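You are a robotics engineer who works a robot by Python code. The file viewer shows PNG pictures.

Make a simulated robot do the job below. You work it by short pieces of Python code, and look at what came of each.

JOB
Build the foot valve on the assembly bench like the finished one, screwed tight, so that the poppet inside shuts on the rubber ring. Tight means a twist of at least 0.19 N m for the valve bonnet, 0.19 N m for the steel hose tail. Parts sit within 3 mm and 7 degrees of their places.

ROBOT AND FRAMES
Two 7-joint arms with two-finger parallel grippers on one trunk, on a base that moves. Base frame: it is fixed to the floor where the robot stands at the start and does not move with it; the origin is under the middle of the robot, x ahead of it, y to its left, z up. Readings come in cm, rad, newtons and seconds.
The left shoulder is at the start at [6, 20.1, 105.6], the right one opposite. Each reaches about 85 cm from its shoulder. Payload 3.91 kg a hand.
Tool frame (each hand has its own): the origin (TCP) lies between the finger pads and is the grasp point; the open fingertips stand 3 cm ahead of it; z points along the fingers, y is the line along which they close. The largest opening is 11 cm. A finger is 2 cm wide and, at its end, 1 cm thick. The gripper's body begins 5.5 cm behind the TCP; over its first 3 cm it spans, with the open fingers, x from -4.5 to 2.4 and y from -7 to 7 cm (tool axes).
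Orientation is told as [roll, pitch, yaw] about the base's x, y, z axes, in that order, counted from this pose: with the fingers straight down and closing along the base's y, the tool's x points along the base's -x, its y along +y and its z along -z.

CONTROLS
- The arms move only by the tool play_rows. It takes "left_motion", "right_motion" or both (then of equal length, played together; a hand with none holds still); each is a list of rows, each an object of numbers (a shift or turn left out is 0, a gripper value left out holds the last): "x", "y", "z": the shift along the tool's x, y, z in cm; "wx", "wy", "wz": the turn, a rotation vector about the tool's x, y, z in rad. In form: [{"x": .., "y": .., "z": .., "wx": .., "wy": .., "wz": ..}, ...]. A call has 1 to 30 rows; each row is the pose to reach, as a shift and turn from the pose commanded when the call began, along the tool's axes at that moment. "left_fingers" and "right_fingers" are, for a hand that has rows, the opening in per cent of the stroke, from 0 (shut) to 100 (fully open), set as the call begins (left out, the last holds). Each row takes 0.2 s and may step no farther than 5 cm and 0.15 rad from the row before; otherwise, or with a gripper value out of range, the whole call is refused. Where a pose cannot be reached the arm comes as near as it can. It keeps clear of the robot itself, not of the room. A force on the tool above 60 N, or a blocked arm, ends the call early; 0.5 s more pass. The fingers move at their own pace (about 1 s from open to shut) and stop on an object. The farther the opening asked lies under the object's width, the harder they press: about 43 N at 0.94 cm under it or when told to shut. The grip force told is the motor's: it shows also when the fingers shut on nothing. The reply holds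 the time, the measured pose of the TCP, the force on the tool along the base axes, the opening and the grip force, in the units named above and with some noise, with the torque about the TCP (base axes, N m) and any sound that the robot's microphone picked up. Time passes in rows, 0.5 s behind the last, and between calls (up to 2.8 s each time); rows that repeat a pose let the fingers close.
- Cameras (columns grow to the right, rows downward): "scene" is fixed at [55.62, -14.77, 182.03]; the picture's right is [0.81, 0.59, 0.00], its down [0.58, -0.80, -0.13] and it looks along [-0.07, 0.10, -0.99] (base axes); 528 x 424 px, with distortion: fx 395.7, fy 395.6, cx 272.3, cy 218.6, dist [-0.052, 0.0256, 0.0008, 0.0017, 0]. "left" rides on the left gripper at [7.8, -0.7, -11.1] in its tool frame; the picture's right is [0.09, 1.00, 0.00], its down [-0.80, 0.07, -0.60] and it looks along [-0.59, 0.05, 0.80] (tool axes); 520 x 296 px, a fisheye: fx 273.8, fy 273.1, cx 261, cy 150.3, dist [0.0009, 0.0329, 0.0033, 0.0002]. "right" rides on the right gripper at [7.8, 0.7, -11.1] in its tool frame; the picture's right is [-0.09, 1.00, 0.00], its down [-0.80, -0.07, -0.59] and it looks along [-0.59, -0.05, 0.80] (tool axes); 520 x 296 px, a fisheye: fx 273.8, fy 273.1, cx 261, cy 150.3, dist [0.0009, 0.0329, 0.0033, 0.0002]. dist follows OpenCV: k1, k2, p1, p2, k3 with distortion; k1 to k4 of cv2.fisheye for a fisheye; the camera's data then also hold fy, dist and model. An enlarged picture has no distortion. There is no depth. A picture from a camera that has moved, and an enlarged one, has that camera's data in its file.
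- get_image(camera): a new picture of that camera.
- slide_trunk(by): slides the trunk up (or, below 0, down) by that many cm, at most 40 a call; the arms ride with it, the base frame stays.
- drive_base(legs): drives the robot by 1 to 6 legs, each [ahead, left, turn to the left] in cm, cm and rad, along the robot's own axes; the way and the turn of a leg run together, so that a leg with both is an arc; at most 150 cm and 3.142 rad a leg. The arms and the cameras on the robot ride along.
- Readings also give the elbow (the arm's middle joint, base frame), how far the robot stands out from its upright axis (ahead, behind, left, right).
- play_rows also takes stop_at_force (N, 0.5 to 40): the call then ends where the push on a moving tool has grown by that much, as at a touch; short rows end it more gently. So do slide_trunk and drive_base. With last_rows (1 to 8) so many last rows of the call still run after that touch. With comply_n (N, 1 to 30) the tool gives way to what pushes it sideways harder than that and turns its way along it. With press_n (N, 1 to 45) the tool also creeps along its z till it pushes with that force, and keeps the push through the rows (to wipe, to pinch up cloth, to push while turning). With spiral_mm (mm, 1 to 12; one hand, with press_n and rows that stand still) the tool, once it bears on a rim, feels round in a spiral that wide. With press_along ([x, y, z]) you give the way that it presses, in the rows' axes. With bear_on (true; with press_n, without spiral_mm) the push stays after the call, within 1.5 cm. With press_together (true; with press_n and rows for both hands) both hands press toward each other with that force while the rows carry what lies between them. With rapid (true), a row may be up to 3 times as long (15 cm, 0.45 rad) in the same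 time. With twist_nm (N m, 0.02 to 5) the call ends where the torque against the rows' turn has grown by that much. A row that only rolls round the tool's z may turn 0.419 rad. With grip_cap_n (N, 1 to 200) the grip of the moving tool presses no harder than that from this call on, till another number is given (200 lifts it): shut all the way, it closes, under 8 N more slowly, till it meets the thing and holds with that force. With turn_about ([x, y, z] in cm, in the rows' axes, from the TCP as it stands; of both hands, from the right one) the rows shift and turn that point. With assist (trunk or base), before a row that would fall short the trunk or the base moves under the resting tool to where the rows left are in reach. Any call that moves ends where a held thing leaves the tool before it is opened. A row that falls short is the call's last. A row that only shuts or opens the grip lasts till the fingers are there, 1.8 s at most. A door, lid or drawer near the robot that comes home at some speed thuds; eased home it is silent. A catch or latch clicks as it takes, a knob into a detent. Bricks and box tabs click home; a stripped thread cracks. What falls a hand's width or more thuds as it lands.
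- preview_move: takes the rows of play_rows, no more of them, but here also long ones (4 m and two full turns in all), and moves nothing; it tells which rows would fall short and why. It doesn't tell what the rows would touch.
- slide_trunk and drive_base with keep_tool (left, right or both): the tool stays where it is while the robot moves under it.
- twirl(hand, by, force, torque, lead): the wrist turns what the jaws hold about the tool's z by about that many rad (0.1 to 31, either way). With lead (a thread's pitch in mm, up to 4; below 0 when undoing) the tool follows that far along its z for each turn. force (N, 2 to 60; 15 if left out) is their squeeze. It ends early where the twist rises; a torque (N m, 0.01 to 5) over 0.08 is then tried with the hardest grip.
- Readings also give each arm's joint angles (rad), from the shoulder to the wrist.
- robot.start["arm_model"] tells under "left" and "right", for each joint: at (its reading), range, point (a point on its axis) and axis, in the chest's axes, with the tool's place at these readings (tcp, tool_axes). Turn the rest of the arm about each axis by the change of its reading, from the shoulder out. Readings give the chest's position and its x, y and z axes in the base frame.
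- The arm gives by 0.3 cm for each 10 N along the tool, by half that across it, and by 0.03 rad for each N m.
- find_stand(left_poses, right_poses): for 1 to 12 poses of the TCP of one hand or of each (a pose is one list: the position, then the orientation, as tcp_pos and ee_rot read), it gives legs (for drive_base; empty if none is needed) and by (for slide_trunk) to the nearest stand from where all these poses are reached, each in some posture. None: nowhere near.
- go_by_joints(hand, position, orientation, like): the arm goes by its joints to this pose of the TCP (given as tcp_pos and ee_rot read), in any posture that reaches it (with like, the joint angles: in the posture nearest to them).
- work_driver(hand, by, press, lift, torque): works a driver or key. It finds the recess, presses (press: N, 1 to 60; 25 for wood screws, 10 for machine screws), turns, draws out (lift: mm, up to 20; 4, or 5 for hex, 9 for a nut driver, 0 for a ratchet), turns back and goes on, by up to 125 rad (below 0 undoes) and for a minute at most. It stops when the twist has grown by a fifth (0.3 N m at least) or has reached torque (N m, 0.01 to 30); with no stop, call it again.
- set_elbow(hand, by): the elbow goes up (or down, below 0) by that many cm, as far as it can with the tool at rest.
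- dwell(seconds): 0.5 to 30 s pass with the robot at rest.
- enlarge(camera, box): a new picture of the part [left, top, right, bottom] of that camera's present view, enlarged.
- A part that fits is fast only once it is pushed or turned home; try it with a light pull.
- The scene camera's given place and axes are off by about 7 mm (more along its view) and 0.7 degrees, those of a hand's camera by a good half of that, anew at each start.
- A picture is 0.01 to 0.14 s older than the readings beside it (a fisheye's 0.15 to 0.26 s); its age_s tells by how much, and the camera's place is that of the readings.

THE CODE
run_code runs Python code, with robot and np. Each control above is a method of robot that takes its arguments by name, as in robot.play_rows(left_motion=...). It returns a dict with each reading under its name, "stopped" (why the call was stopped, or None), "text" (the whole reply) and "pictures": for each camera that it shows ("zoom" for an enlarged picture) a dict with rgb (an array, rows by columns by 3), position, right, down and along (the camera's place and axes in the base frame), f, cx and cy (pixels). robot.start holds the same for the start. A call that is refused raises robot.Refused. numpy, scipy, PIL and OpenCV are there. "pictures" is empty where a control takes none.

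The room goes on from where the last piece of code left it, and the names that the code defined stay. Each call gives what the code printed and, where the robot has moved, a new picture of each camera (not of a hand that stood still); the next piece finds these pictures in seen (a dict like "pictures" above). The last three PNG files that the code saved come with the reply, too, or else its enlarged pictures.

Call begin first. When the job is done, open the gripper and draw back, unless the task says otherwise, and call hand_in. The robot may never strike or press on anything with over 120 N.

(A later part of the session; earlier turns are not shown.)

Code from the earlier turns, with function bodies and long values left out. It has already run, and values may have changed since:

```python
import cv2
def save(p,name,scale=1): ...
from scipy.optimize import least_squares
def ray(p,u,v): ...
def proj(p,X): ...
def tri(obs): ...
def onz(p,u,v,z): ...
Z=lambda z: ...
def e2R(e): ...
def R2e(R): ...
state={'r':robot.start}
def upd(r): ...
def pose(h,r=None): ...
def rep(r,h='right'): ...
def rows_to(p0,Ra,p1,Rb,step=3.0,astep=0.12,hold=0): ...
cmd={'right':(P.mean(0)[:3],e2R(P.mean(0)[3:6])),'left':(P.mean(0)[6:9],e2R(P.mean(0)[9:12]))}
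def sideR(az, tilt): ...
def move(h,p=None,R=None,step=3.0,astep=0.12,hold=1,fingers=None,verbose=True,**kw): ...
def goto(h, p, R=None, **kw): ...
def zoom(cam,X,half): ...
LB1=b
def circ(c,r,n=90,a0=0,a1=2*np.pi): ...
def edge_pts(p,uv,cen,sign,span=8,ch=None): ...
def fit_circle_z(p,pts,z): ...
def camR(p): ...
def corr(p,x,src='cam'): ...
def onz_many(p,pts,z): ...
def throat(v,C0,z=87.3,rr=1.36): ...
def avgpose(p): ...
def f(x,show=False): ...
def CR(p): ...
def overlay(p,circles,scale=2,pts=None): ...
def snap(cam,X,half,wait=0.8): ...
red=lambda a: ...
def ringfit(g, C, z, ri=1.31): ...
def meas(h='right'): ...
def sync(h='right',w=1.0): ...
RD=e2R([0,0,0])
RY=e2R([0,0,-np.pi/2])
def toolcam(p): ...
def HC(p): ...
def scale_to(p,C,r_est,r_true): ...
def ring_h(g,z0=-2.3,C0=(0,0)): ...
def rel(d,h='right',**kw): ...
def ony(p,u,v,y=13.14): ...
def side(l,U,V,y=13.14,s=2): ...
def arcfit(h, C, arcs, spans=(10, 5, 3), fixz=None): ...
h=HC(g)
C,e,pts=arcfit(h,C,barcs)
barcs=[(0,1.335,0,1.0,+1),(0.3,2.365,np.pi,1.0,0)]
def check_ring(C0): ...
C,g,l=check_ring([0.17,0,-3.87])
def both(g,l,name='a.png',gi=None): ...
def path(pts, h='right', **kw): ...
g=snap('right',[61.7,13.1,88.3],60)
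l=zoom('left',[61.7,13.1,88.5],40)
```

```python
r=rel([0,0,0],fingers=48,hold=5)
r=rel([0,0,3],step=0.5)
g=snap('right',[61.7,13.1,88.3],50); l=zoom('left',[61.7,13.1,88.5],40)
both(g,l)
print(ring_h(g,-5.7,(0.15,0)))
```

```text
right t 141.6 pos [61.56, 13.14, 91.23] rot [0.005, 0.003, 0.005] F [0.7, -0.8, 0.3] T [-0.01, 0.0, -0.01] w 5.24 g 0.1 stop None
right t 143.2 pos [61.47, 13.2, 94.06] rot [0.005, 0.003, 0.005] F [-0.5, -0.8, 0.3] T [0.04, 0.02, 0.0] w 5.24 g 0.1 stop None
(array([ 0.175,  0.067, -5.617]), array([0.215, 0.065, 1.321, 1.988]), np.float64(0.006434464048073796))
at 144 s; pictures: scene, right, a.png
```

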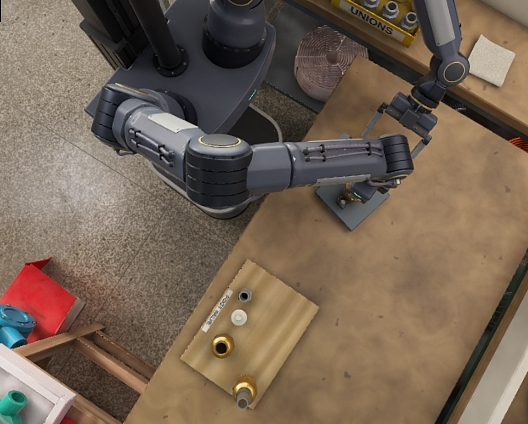

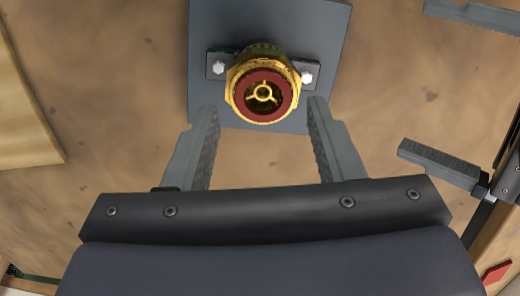

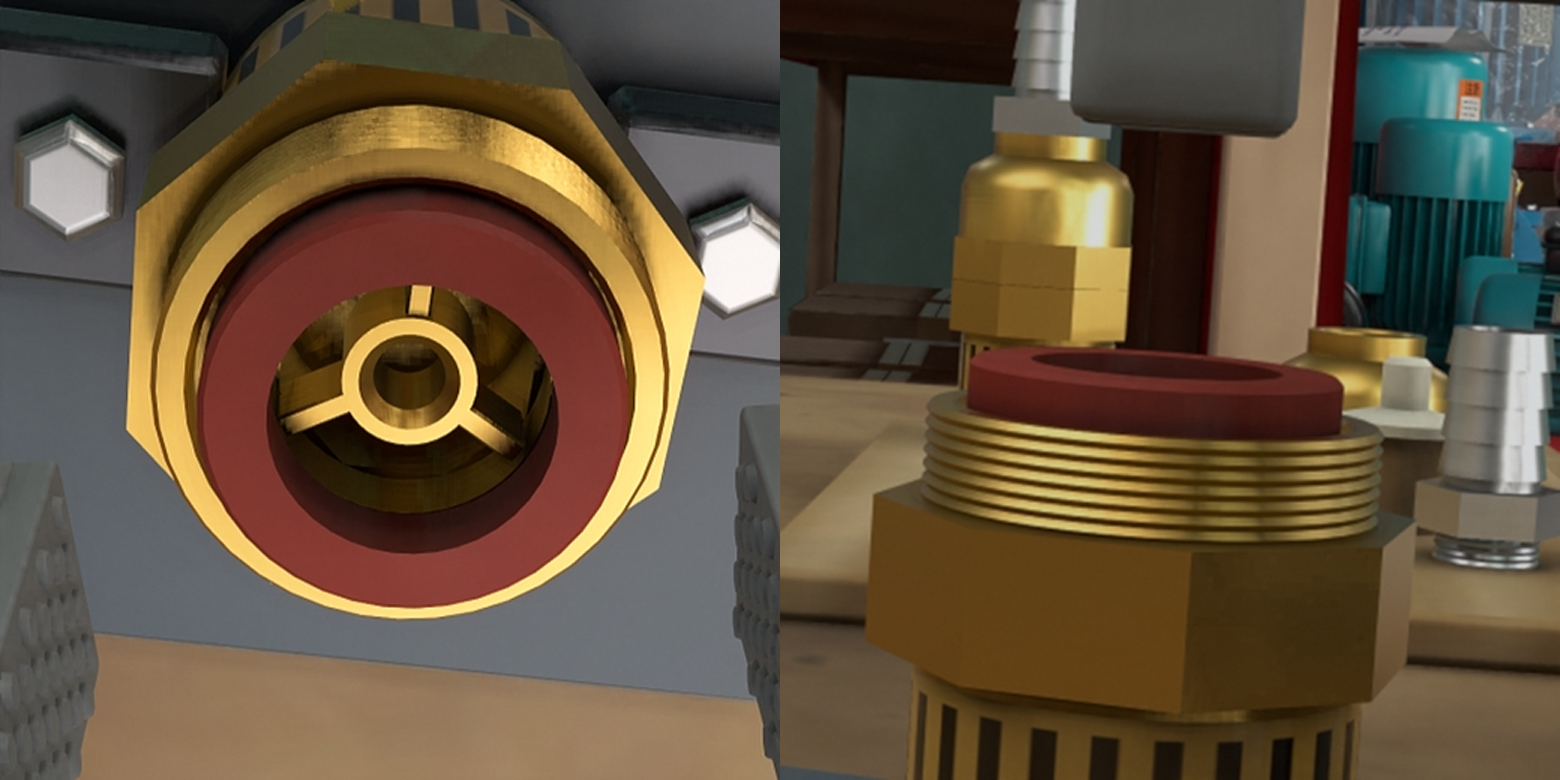

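```python
sync(w=0.7)
r=move('right',[61.5,13,101],RD,step=2,verbose=False)
r=move('right',[57,-27,101],RD,step=3,verbose=False,fingers=40)
sync(w=0.7)
PV=[]
for p in ([56.5,-28.6,101],[56.5,-28.6,93],[50,-28.6,92.5]):
    r=move('right',p,RD,step=2)
    PV.append(CR(snap('right',[56.5,-28.6,84.5],45)))
save(np.hstack([v['rgb'] for v in PV]),'a.png')
```

```text
right t 149.7 pos [56.45, -28.64, 101.0] rot [0.002, 0.001, -0.004] F [0.6, 0.2, 0.4] T [0.03, -0.04, 0.01] w 4.43 g 0.0 stop None
right t 152.0 pos [56.3, -28.6, 93.15] rot [0.0, 0.001, -0.004] F [0.2, -0.2, -0.7] T [0.02, 0.0, -0.01] w 4.43 g 0.1 stop None
right t 154.0 pos [50.04, -28.48, 92.53] rot [0.0, 0.001, -0.004] F [-0.3, -0.4, 0.6] T [-0.02, -0.01, 0.04] w 4.43 g 0.0 stop None
at 155 s; pictures: scene, right, a.png
```

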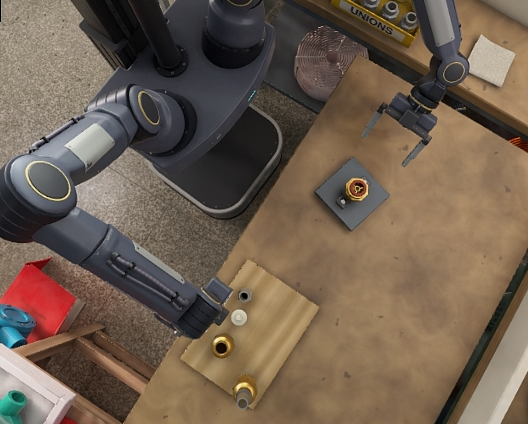

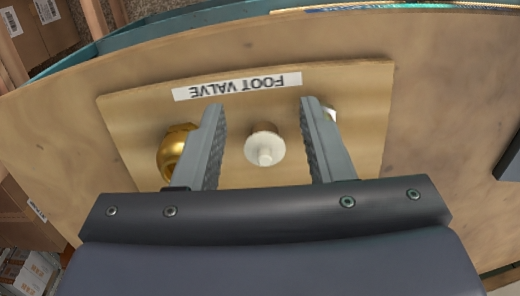

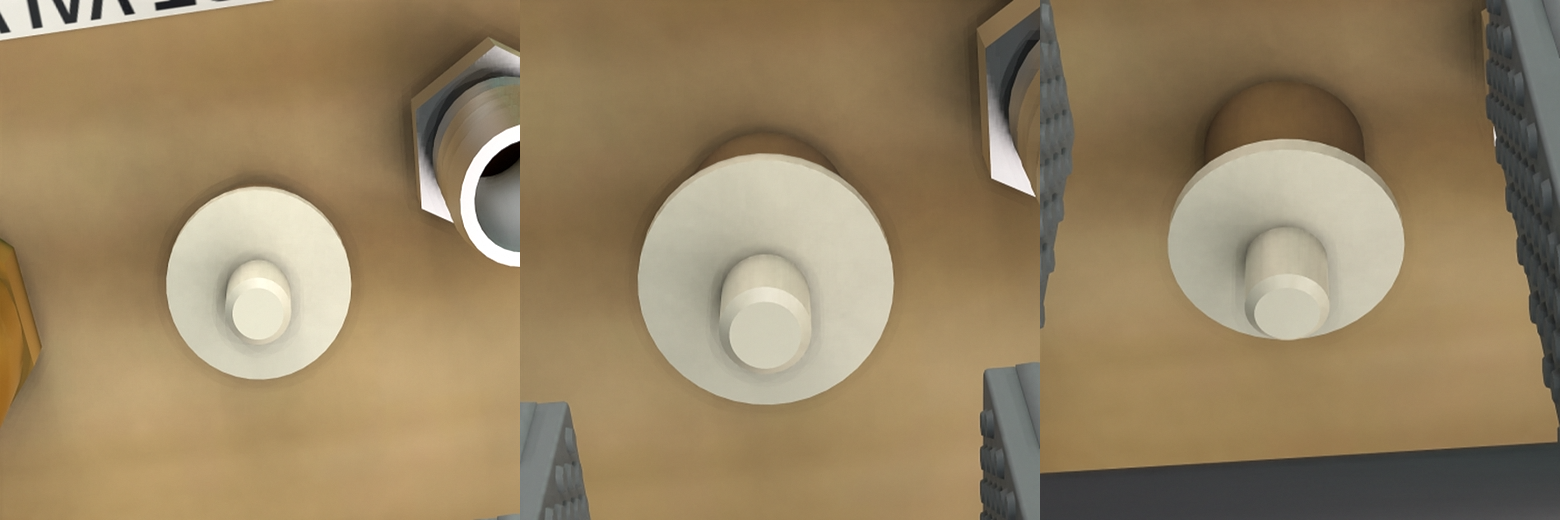

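```python
blue=lambda a:a[...,2]
def circfit(g,C,rr,mid,ha,sg,ch=None,spans=(20,8,4)):
    C=np.array(C,float); az=np.arctan2(*(C-g['position'])[[1,0]])
    for span in spans:
        P=edge_pts(g,proj(g,circ(C,rr,70,az+mid-ha,az+mid+ha)),proj(g,C)[0],sg,span,ch)
        a,res=fit_circle_z(g,P,C[2]); C[:2]=a[:2]; rr=a[2]
    return C,rr,P
cs=[(258,284),(246,282),(246,243)]
for z in (84.0,84.3,84.6):
    print(z,[(lambda t:np.r_[t[0][:2],t[1]])(circfit(v,onz(v,*c,z),1.8,0,1.7,-1,blue)) for v,c in zip(PV,cs)])
print('knob top',tri([(PV[0],258,314),(PV[1],245,335),(PV[2],247,314)]))
X=tri([(PV[0],258,314),(PV[1],245,335),(PV[2],247,314)])[0]
print('knob width',np.linalg.norm(onz(PV[1],200,328,X[2]-.15)-onz(PV[1],291,328,X[2]-.15)))
for z in (84.4,84.6,84.8): print(z,onz(PV[2],246,227,z),onz(PV[1],245,254,z))
```

```text
84.0 [array([ 56.787, -28.859,   1.889]), array([ 56.806, -28.89 ,   1.887]), array([ 56.705, -28.898,   1.876])]
84.3 [array([ 56.698, -28.848,   1.869]), array([ 56.682, -28.877,   1.859]), array([ 56.482, -28.883,   1.848])]
84.6 [array([ 56.61 , -28.838,   1.849]), array([ 56.559, -28.864,   1.831]), array([ 56.259, -28.867,   1.819])]
knob top (array([ 56.867, -28.891,  85.461]), array([0.029, 0.02 , 0.02 ]))
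knob width 1.2792919476171
84.4 [ 55.999 -28.837  84.4  ] [ 56.13  -28.828  84.4  ]
84.6 [ 55.855 -28.827  84.6  ] [ 56.053 -28.82   84.6  ]
84.8 [ 55.71  -28.817  84.8  ] [ 55.976 -28.812  84.8  ]
at 155 s; pictures: none, as the robot has not moved
```

```python
sync(w=0.7)
r=move('right',[56.85,-28.89,92.5],RD,step=2,fingers=28,hold=2,verbose=False)
sync(w=0.7)
r=move('right',[56.85,-28.89,89.2],RD,step=0.6,stop_at_force=3)
def pop_h(g,z0,C0=(0,0)):
    h=HC(g); C,rr,P=circfit(h,[C0[0],C0[1],z0],1.9,np.pi,0.8,-1,blue,spans=(12,6,3)); return C,rr,P
g=snap('right',[56.85,-28.89,84.5],55); h=HC(g)
parcs=[(0,1.9,0,0.6,-1,blue),(-0.2,1.9,np.pi,0.9,-1,blue)]
C,e,pts=arcfit(h,[0,0,-5.4],parcs,spans=(20,10,4)); print(C,e,meas()[0])
save(overlay(h,[(C,1.9),(C+[0,0,1.66],0.5)],pts=pts),'a.png')
```

```text
right t 158.5 pos [56.8, -28.94, 89.28] rot [-0.001, -0.004, 0.001] F [0.2, 0.7, 1.3] T [0.0, 0.02, -0.03] w 3.24 g 0.0 stop None
[-0.075  0.096 -5.347] 0.0035370847591618126 [ 56.825 -28.983  89.307]
at 159 s; pictures: scene, right, a.png
```

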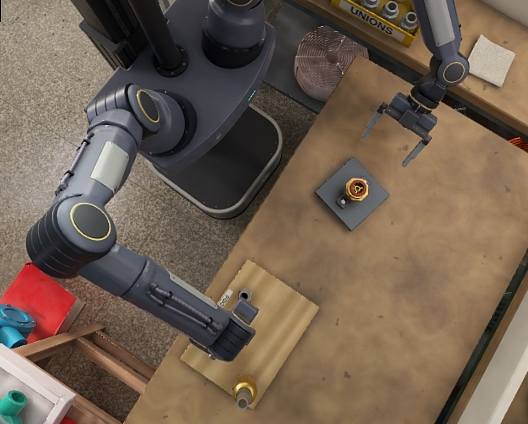

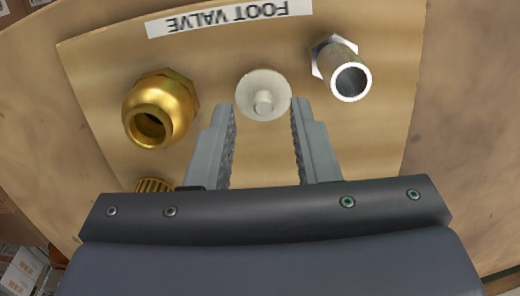

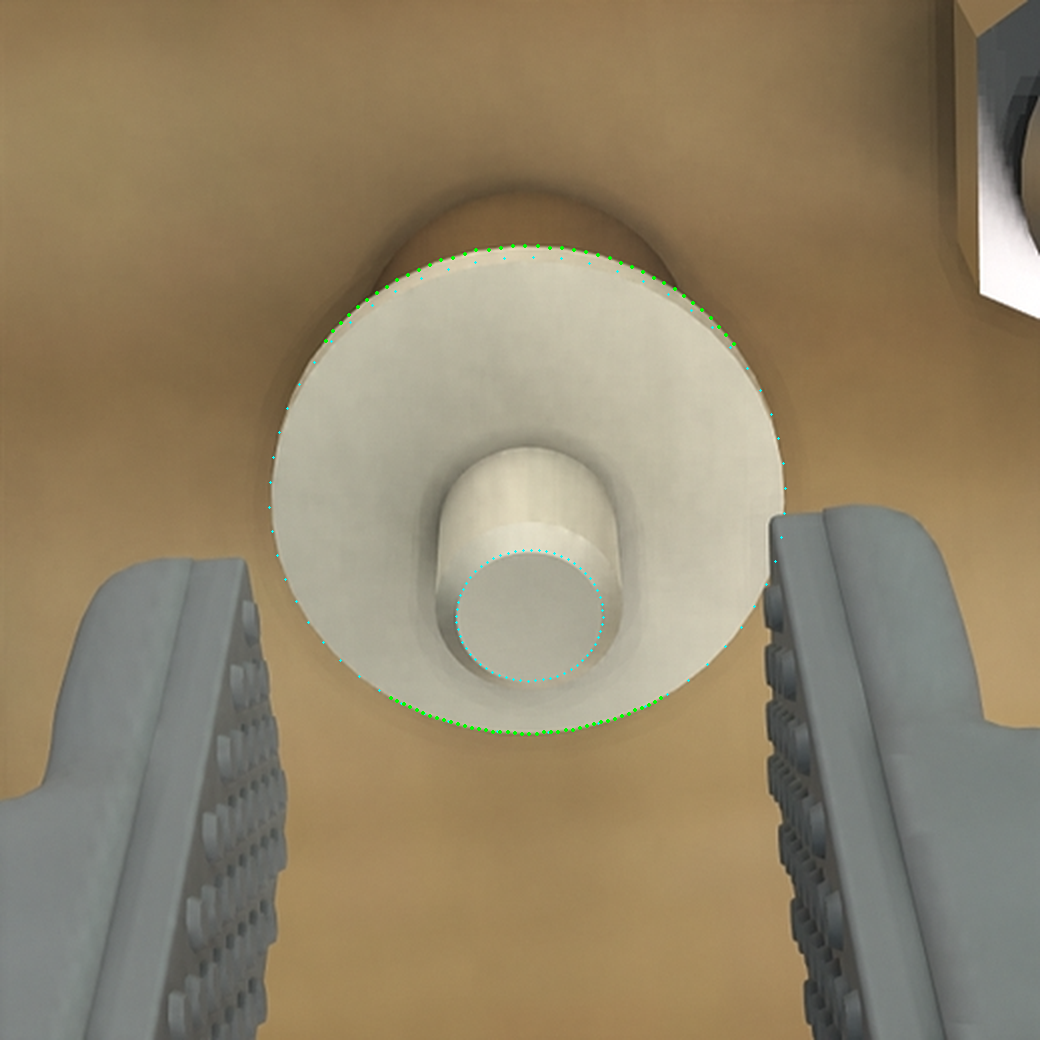

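```python
r=rel([-0.075,0.096,-1.72],step=0.3,stop_at_force=3)
g=snap('right',[56.85,-28.89,84.5],55); h=HC(g)
parcs=[(0,1.9,0,0.45,-1,blue),(-0.2,1.9,np.pi,0.9,-1,blue)]
C,e,pts=arcfit(h,[0,0,-3.63],parcs,spans=(20,10,4)); print(C,e,meas()[0])
if abs(C[1])>0.08 or abs(C[0])>0.15:
    r=rel([C[0],C[1],0]); g=snap('right',[56.85,-28.89,84.5],55); h=HC(g)
    C,e,pts=arcfit(h,[0,0,-3.63],parcs,spans=(20,10,4)); print(C,e,meas()[0])
o1=overlay(h,[(C,1.9),(C+[0,0,1.66],0.5)],pts=pts)
assert e<0.02 and np.hypot(*C[:2])<0.25
r=rel([0,0,0],fingers=0,hold=8,grip_cap_n=18)
g=snap('right',[56.85,-28.89,84.5],55)
save(np.hstack([cv2.resize(o1,(780,780),interpolation=cv2.INTER_AREA),cv2.resize(g['rgb'],(780,780))]),'a.png'); print(state['r']['right_mean force'])
```

```text
right t 161.0 pos [56.62, -28.85, 87.44] rot [-0.006, -0.001, 0.003] F [-0.7, 0.6, 1.1] T [0.0, 0.01, -0.02] w 3.24 g 0.0 stop None
[ 0.067 -0.043 -3.547] 0.0033430928364938106 [ 56.675 -28.823  87.441]
right t 165.0 pos [56.65, -28.9, 87.53] rot [0.003, -0.004, 0.003] F [0.5, 0.5, 1.8] T [-0.02, -0.05, 0.0] w 1.15 g 16.1 stop None
[0.81, 0.02, 2.7]
at 166 s; pictures: scene, right, a.png
```

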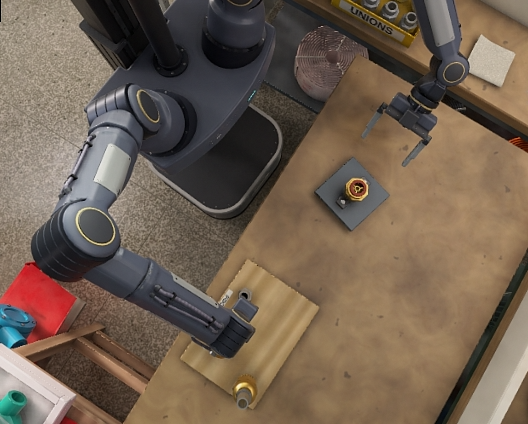

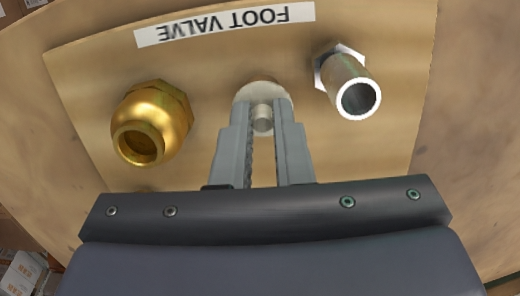

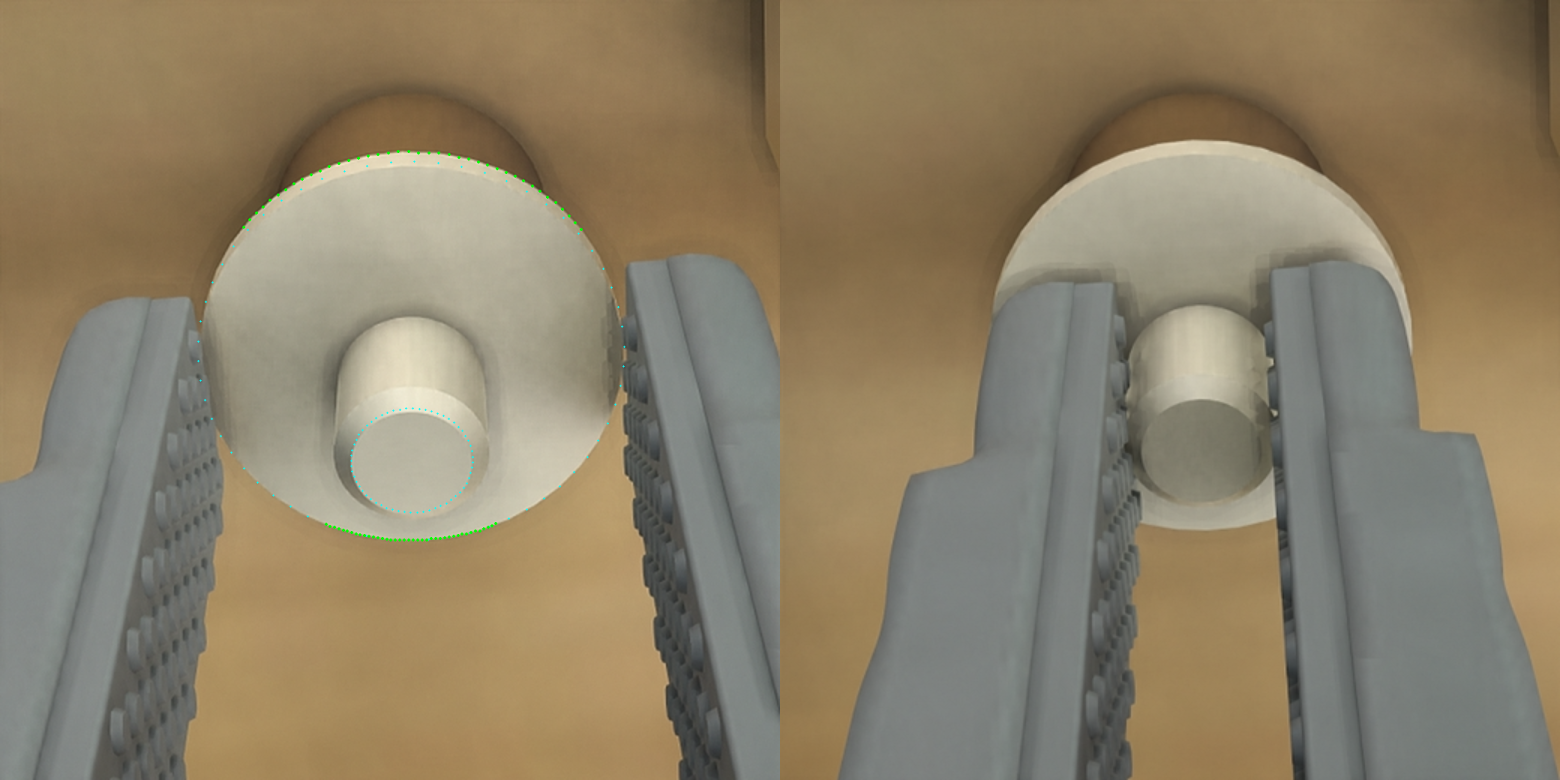

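```python
r=rel([0,0,3.5],step=0.25)
g=snap('right',[56.85,-28.89,88],55); h=HC(g)
parcs=[(0,1.9,0,0.2,-1,blue),(-0.2,1.9,np.pi,0.8,-1,blue)]
C,e,pts=arcfit(h,[0,0,-3.55],parcs,spans=(20,10,4)); print(C,e)
sync(w=0.7)
r=move('right',[56.8,-28.8,101],RD,step=1.5,verbose=False)
r=move('right',[61.7,13.14,101],RD,step=2,verbose=False)
sync(w=0.7)
r=move('right',[61.7,13.14,96],RD,step=0.8,stop_at_force=3)
g=snap('right',[61.7,13.1,90],60); l=zoom('left',[61.7,13.1,90],45)
both(g,l)
```

```text
right t 169.0 pos [56.66, -28.93, 90.96] rot [0.003, -0.003, 0.001] F [0.0, -0.4, 0.2] T [0.0, 0.01, -0.01] w 1.15 g 16.1 stop None
[ 0.01   0.006 -3.562] 0.0029982002296405907
right t 179.7 pos [61.67, 13.11, 95.86] rot [0.002, -0.003, 0.001] F [0.6, 0.0, -0.5] T [0.0, -0.01, 0.02] w 1.15 g 16.0 stop None
at 180 s; pictures: scene, right, a.png
```

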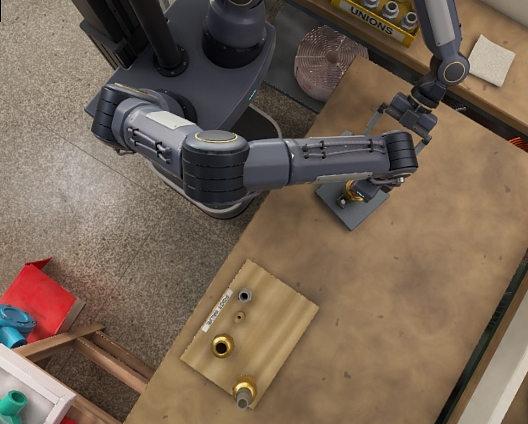

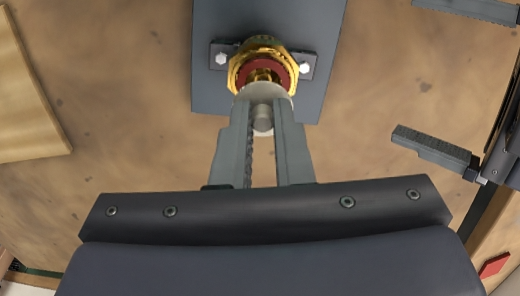

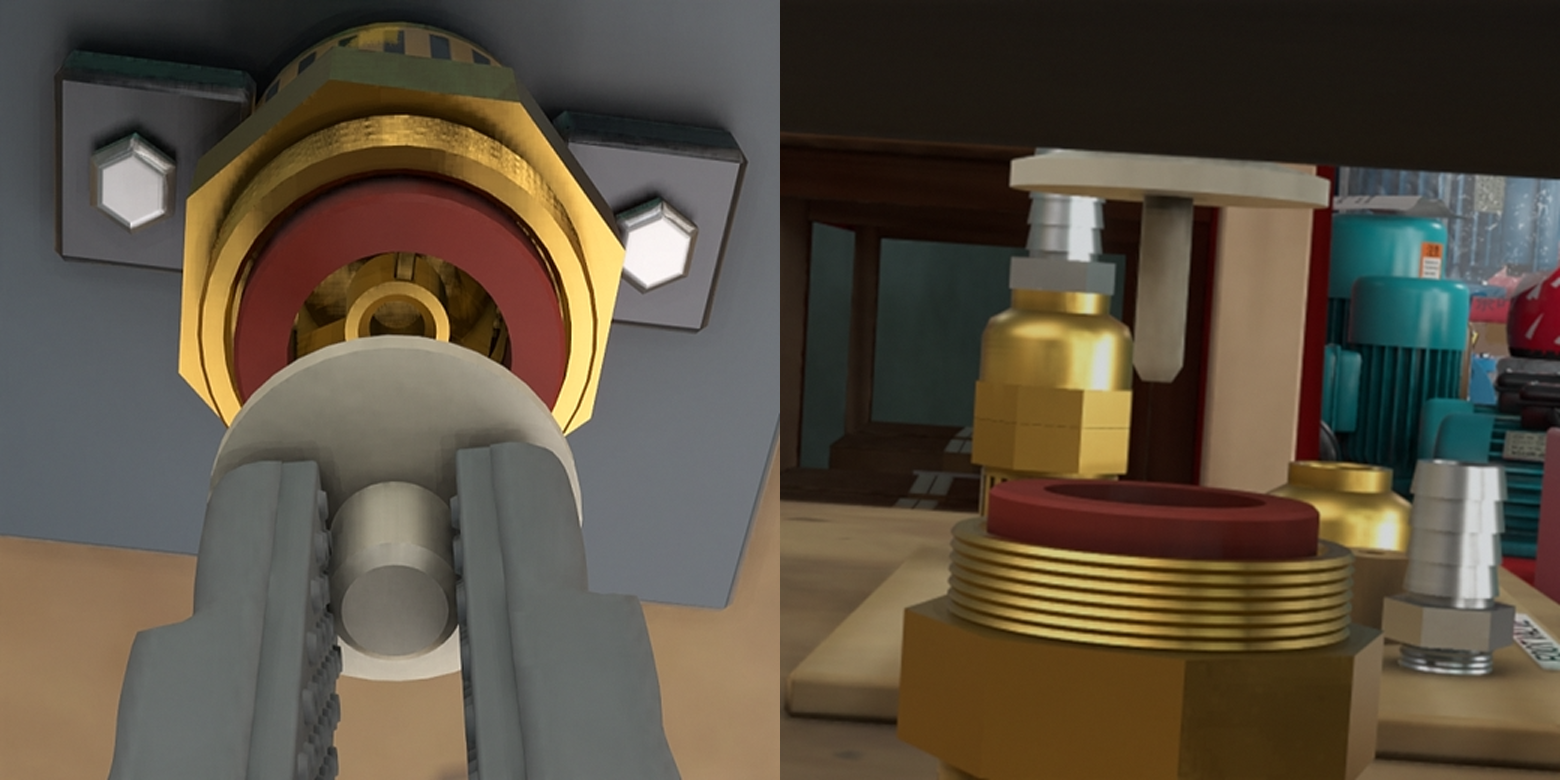

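```python
s15=lambda U,V,l_=None:side(l if l_ is None else l_,U-780,V,s=1.5)
print('tip',s15(1157,381),'stem top',s15(1168,198),'disc',(s15(1011,172)+s15(1329,193))/2,'thread',(s15(948,585)+s15(1353,612))/2,'ring top',(s15(989,491)+s15(1319,513))/2)
barcs2=[(0.3,2.365,np.pi,1.3,0),(0.75,1.315,np.pi,1.0,+1,red)]
h=HC(g); C,e,pts=arcfit(h,[0,0,-8.1],barcs2,spans=(14,8,4,3)); print(C,e)
Cp,e,pts2=arcfit(h,[0,0,-3.55],parcs,spans=(10,4)); print(Cp,e)
r=rel([C[0]-Cp[0],C[1]-Cp[1],-1.7],step=0.3,stop_at_force=3)
g=snap('right',[61.7,13.1,90],60); l=zoom('left',[61.7,13.1,90],45)
h=HC(g); C,e,pts=arcfit(h,[0,0,-6.4],[(0.3,2.365,np.pi,1.3,0),(0,2.43,np.pi/2,0.2,0),(0,2.43,-np.pi/2,0.2,0)][:1],spans=(14,8,4,3)); print(C,e)
both(g,l,gi=overlay(h,[(C+[0,0,.3],2.365)],pts=pts))
```

```text
tip [61.824 13.14  90.142] stem top [61.839 13.14  92.308] disc [61.835 13.14  92.491] thread [61.739 13.14  87.528] ring top [61.771 13.14  88.694]
[-0.147  0.085 -7.934] 0.008483585142087469
[ 0.005  0.007 -3.553] 0.004047016602059417
right t 182.0 pos [61.66, 13.09, 94.24] rot [0.002, -0.003, 0.003] F [-0.1, -0.2, -0.6] T [0.0, -0.05, -0.01] w 1.15 g 16.0 stop None
[ 0.007  0.012 -6.495] 0.0031401582615644408
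at 183 s; pictures: scene, right, a.png
```

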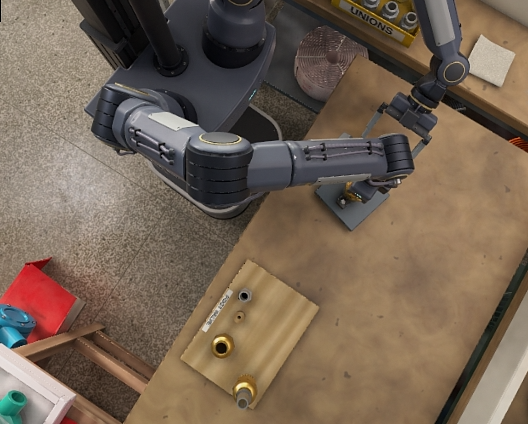

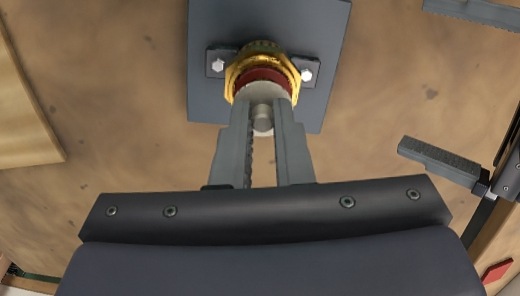

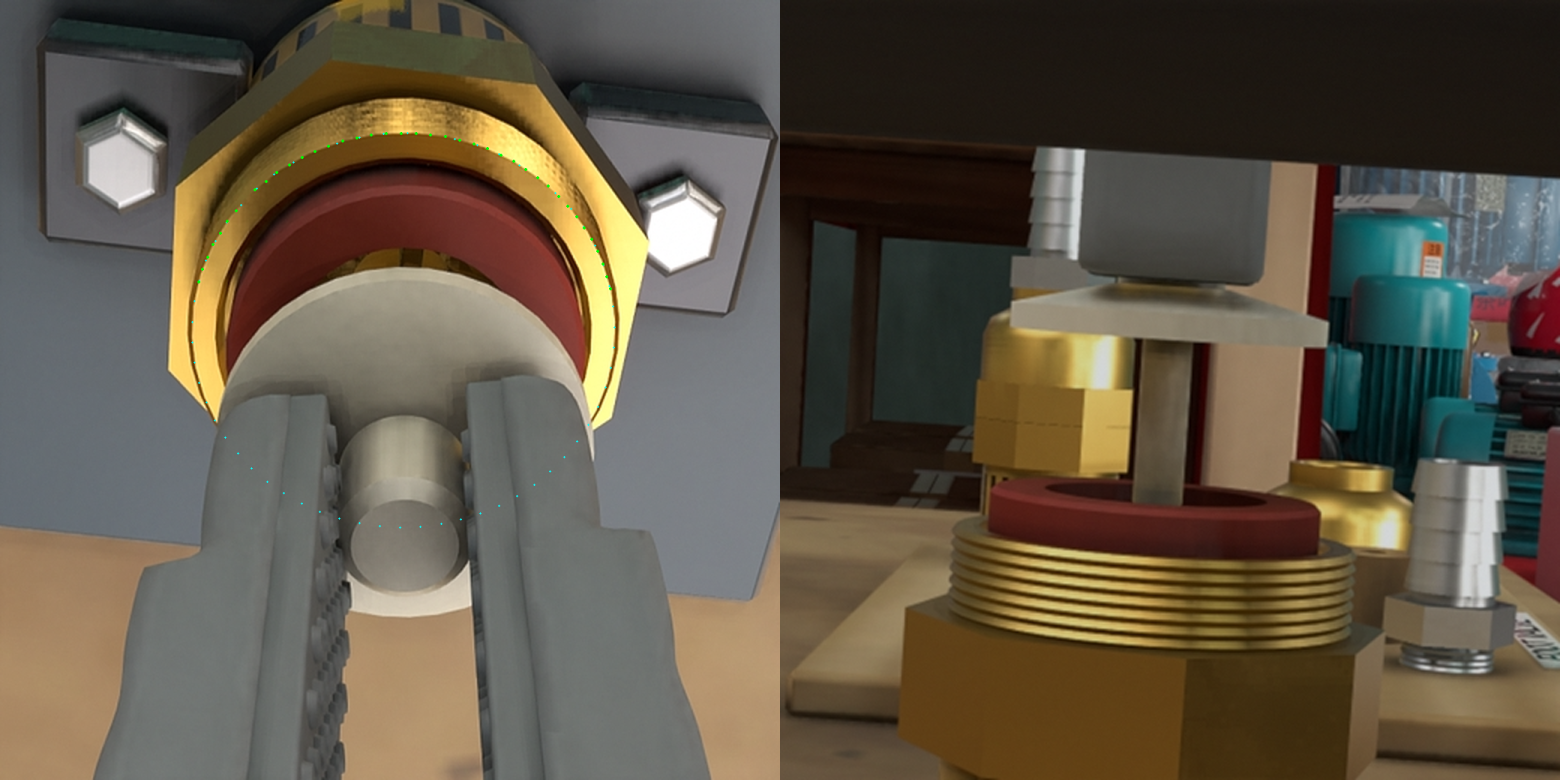

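```python
r=path([[0.02,0.0,-0.085*i] for i in range(1,29)],stop_at_force=3)
g=snap('right',[61.7,13.1,89],60); l=zoom('left',[61.7,13.1,89],45); print(state['r']['right_mean force'])
both(g,l)
```

```text
right t 188.4 pos [61.75, 13.13, 92.21] rot [0.003, -0.003, 0.003] F [-1.0, 0.7, 0.5] T [0.01, -0.01, 0.0] w 1.15 g 15.7 stop stopped in row 25 (right hand): the force on the tool changed by as much as was asked; the commanded pose now lies on the row's line, as far along as the tool got
[0.06, 0.67, -0.38]
at 189 s; pictures: scene, right, a.png
```

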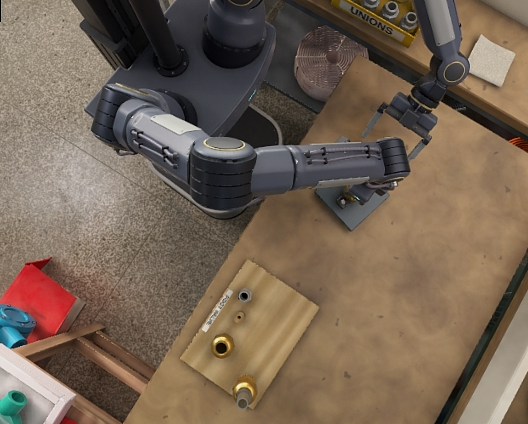

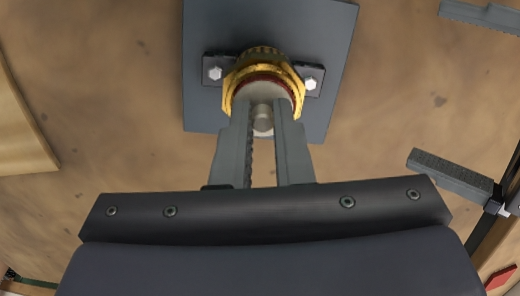

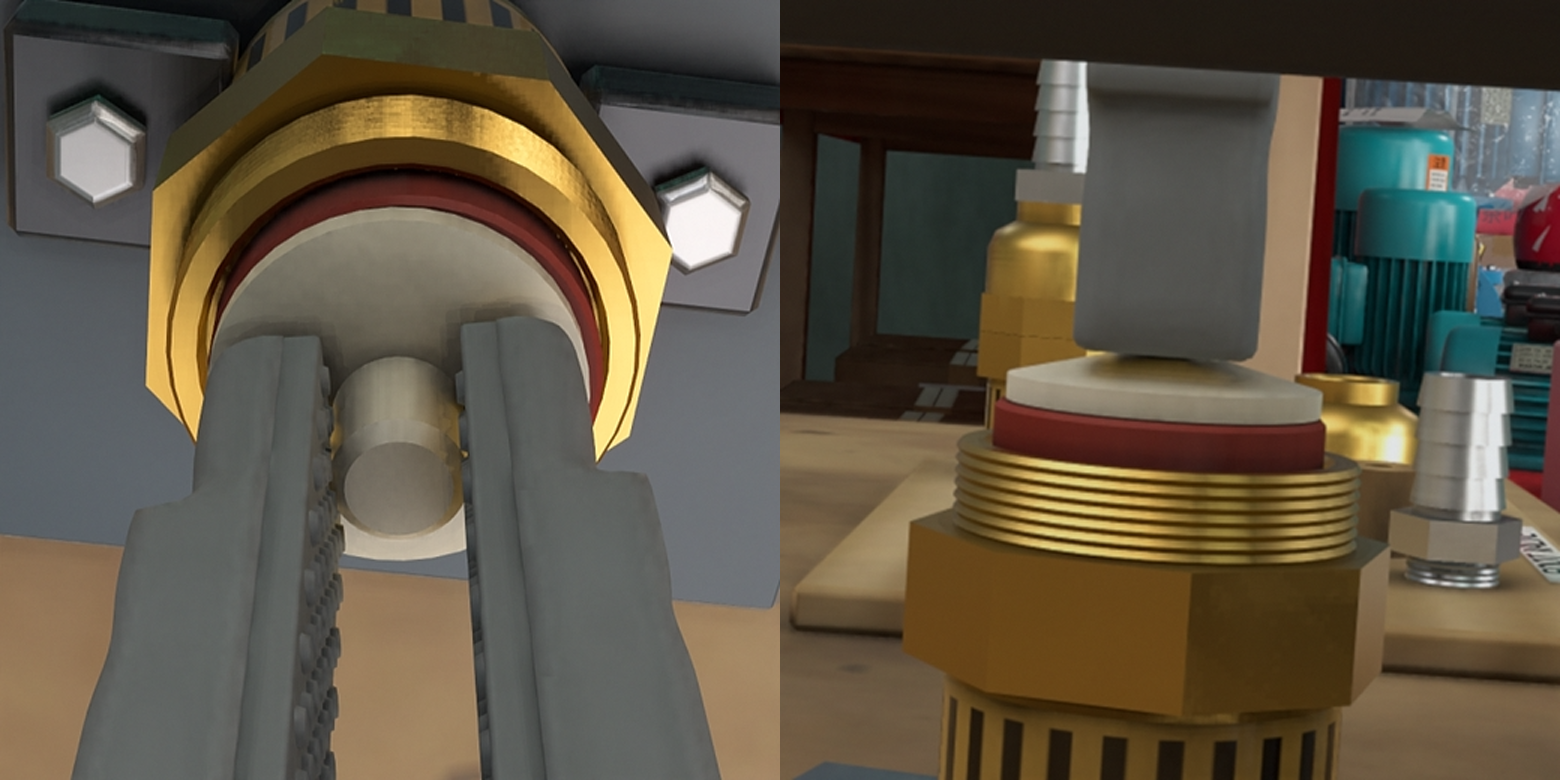

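```python
r=rel([0,0,0],fingers=30,hold=5)
r=rel([0,0,3.5],step=0.5)
g=snap('right',[61.7,13.1,89],50); l=zoom('left',[61.7,13.1,89],45)
both(g,l,'b.png'); Lpop=l
sync(w=0.7)
r=move('right',[61.7,13.1,103],RD,step=2,verbose=False)
r=move('right',[57,-30,103],RD,step=3,verbose=False,fingers=75)
sync(w=0.7)
BV=[]
for p in ([57.3,-36.7,103],[56.5,-36,94],[50,-35,93]):
    r=move('right',p,RD,step=1.5,stop_at_force=4); assert not r['stopped']
    BV.append(CR(snap('right',[57.3,-36.7,84],50)))
save(np.hstack([v['rgb'] for v in BV]),'a.png')
```

```text
right t 190.9 pos [61.72, 13.12, 92.16] rot [0.0, -0.002, -0.001] F [0.6, 0.9, 0.2] T [-0.03, 0.03, 0.01] w 3.26 g 0.0 stop None
right t 192.7 pos [61.7, 13.15, 95.96] rot [0.0, -0.004, -0.001] F [-0.5, 0.0, -0.1] T [-0.02, -0.01, -0.04] w 3.26 g 0.2 stop None
right t 202.1 pos [57.3, -36.56, 103.09] rot [0.001, -0.001, -0.005] F [0.3, 0.1, -0.1] T [0.02, -0.03, 0.02] w 8.29 g 0.0 stop None
right t 207.1 pos [56.49, -35.82, 94.2] rot [0.001, -0.001, -0.005] F [0.6, 0.3, 0.1] T [-0.01, 0.04, -0.05] w 8.29 g 0.1 stop None
right t 210.9 pos [49.88, -34.96, 92.96] rot [0.001, -0.001, -0.005] F [0.3, 0.5, 0.3] T [-0.01, 0.0, 0.04] w 8.29 g 0.0 stop None
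at 212 s; pictures: scene, right, b.png, a.png
```

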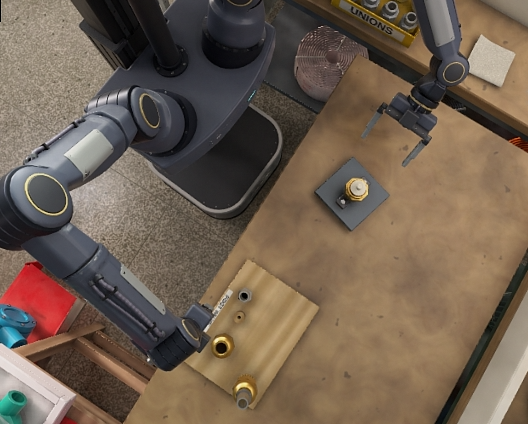

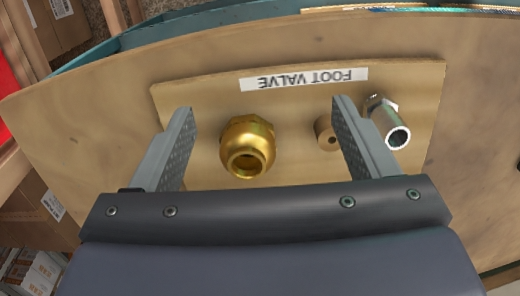

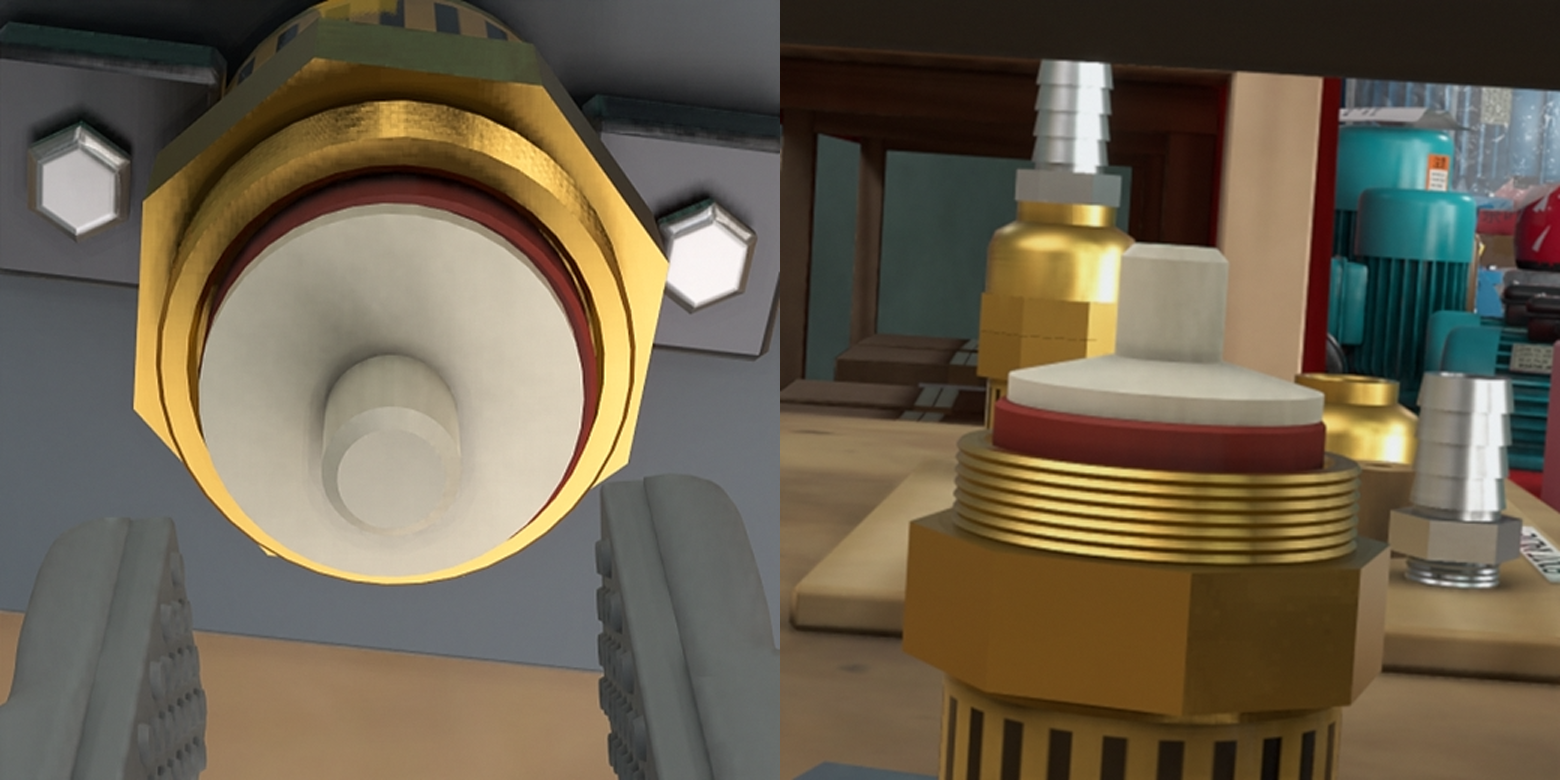

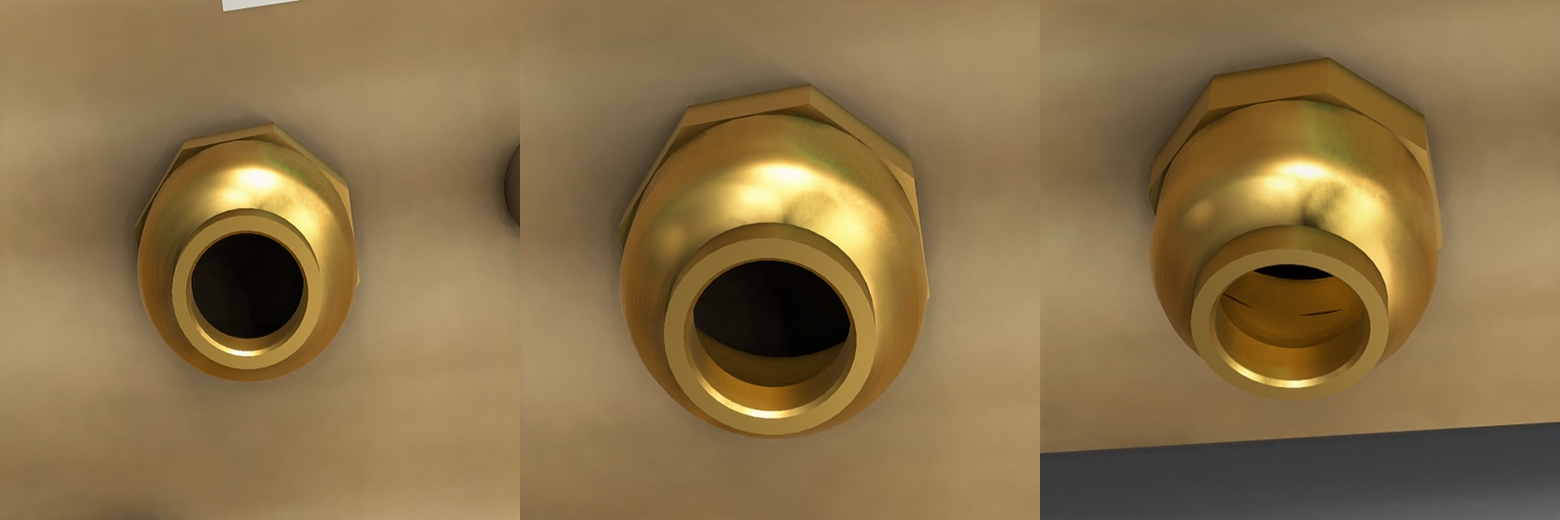

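```python
ob=[[(172,293),(319,290),(246,217),(246,369)],[(144,330),(356,330),(250,238),(250,433)],[(151,322),(350,322),(251,247),(251,400)]]
for z in (85.6,85.9,86.2):
    print(z,[fit_circle_z(v,o,z)[0] for v,o in zip(BV,ob)])
for q in [[(273,123),(291,84),(289,58)],[(184,142),(169,106),(174,75)],[(349,188),(391,157),(385,116)]]:
    print('oct bottom',tri([(v,*a) for v,a in zip(BV,q)]),[onz(v,*a,81.2)[:2] for v,a in zip(BV,q)])
print('oct top',tri([(BV[0],275,135),(BV[1],291,106),(BV[2],288,91)]))
for z in (83.5,84,84.5): print(z,np.linalg.norm(onz(BV[1],100,285,z)-onz(BV[1],407,285,z)))
# the finished one, from the left camera
for nm,q in dict(tail_top=(300,103),hex_top=(290,250),hex_bot=(290,292),neck_bot=(288,320),shoulder=(283,365),oct_top=(278,419),seam=(276,468),oct_bot=(274,528)).items():
    print(nm,side(LB1,*q,y=-41.1))
```

```text
85.6 [array([ 57.702, -37.026,   1.715]), array([ 57.677, -36.948,   1.739]), array([ 57.515, -36.98 ,   1.748])]
85.9 [array([ 57.615, -37.015,   1.697]), array([ 57.54 , -36.921,   1.712]), array([ 57.265, -36.937,   1.719])]
86.2 [array([ 57.528, -37.004,   1.679]), array([ 57.403, -36.895,   1.685]), array([ 57.014, -36.893,   1.691])]
oct bottom (array([ 54.988, -36.08 ,  80.667]), array([0.015, 0.048, 0.034])) [array([ 54.89, -36.09]), array([ 54.868, -36.017]), array([ 54.687, -36.072])]
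oct bottom (array([ 55.218, -38.373,  80.526]), array([0.013, 0.044, 0.031])) [array([ 55.105, -38.338]), array([ 55.035, -38.244]), array([ 54.843, -38.287])]
oct bottom (array([ 56.703, -34.293,  80.252]), array([0.078, 0.073, 0.068])) [array([ 56.559, -34.292]), array([ 56.327, -34.312]), array([ 56.133, -34.357])]
oct top (array([ 55.066, -36.073,  81.791]), array([0.012, 0.041, 0.049]))
83.5 5.440030509192006
84 5.315174645181788
84.5 5.190318781171568
tail_top [ 67.46  -41.1    95.631]
hex_top [ 67.47  -41.1    91.761]
hex_bot [ 67.397 -41.1    90.654]
neck_bot [ 67.401 -41.1    89.91 ]
shoulder [ 67.456 -41.1    88.709]
oct_top [ 67.495 -41.1    87.265]
seam [ 67.462 -41.1    85.954]
oct_bot [ 67.41  -41.1    84.345]
at 212 s; pictures: none, as the robot has not moved
```

```python
r=move('right',[55,-36.5,98],RD,step=1.5,verbose=False)
sync(w=0.7)
r=move('right',[57.6,-37,98],RY,step=1.5,verbose=False)
def neck(v,C,z):
    C1,r1,P1=circfit(v,[C[0],C[1],z],1.71,np.pi,1.5,0,None,spans=(8,4,3)); return C1,r1,P1
v1=CR(snap('right',[57.6,-37,85],45))
r=move('right',[57.6,-37,98],RD,step=1.5,verbose=False)
sync(w=0.7)
r=move('right',[57.6,-37,91],RD,step=1,stop_at_force=4)
v2=CR(snap('right',[57.6,-37,85],55))
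save(np.hstack([cv2.resize(overlay(v,[([57.6,-37,85.85],1.71)]),(780,780),interpolation=cv2.INTER_AREA) for v in (v1,v2)]),'a.png')
```

```text
right t 223.9 pos [57.53, -37.03, 90.95] rot [-0.003, 0.003, 0.004] F [0.0, 0.3, -0.1] T [-0.04, -0.01, 0.02] w 8.29 g 0.1 stop None
at 225 s; pictures: scene, right, a.png
```

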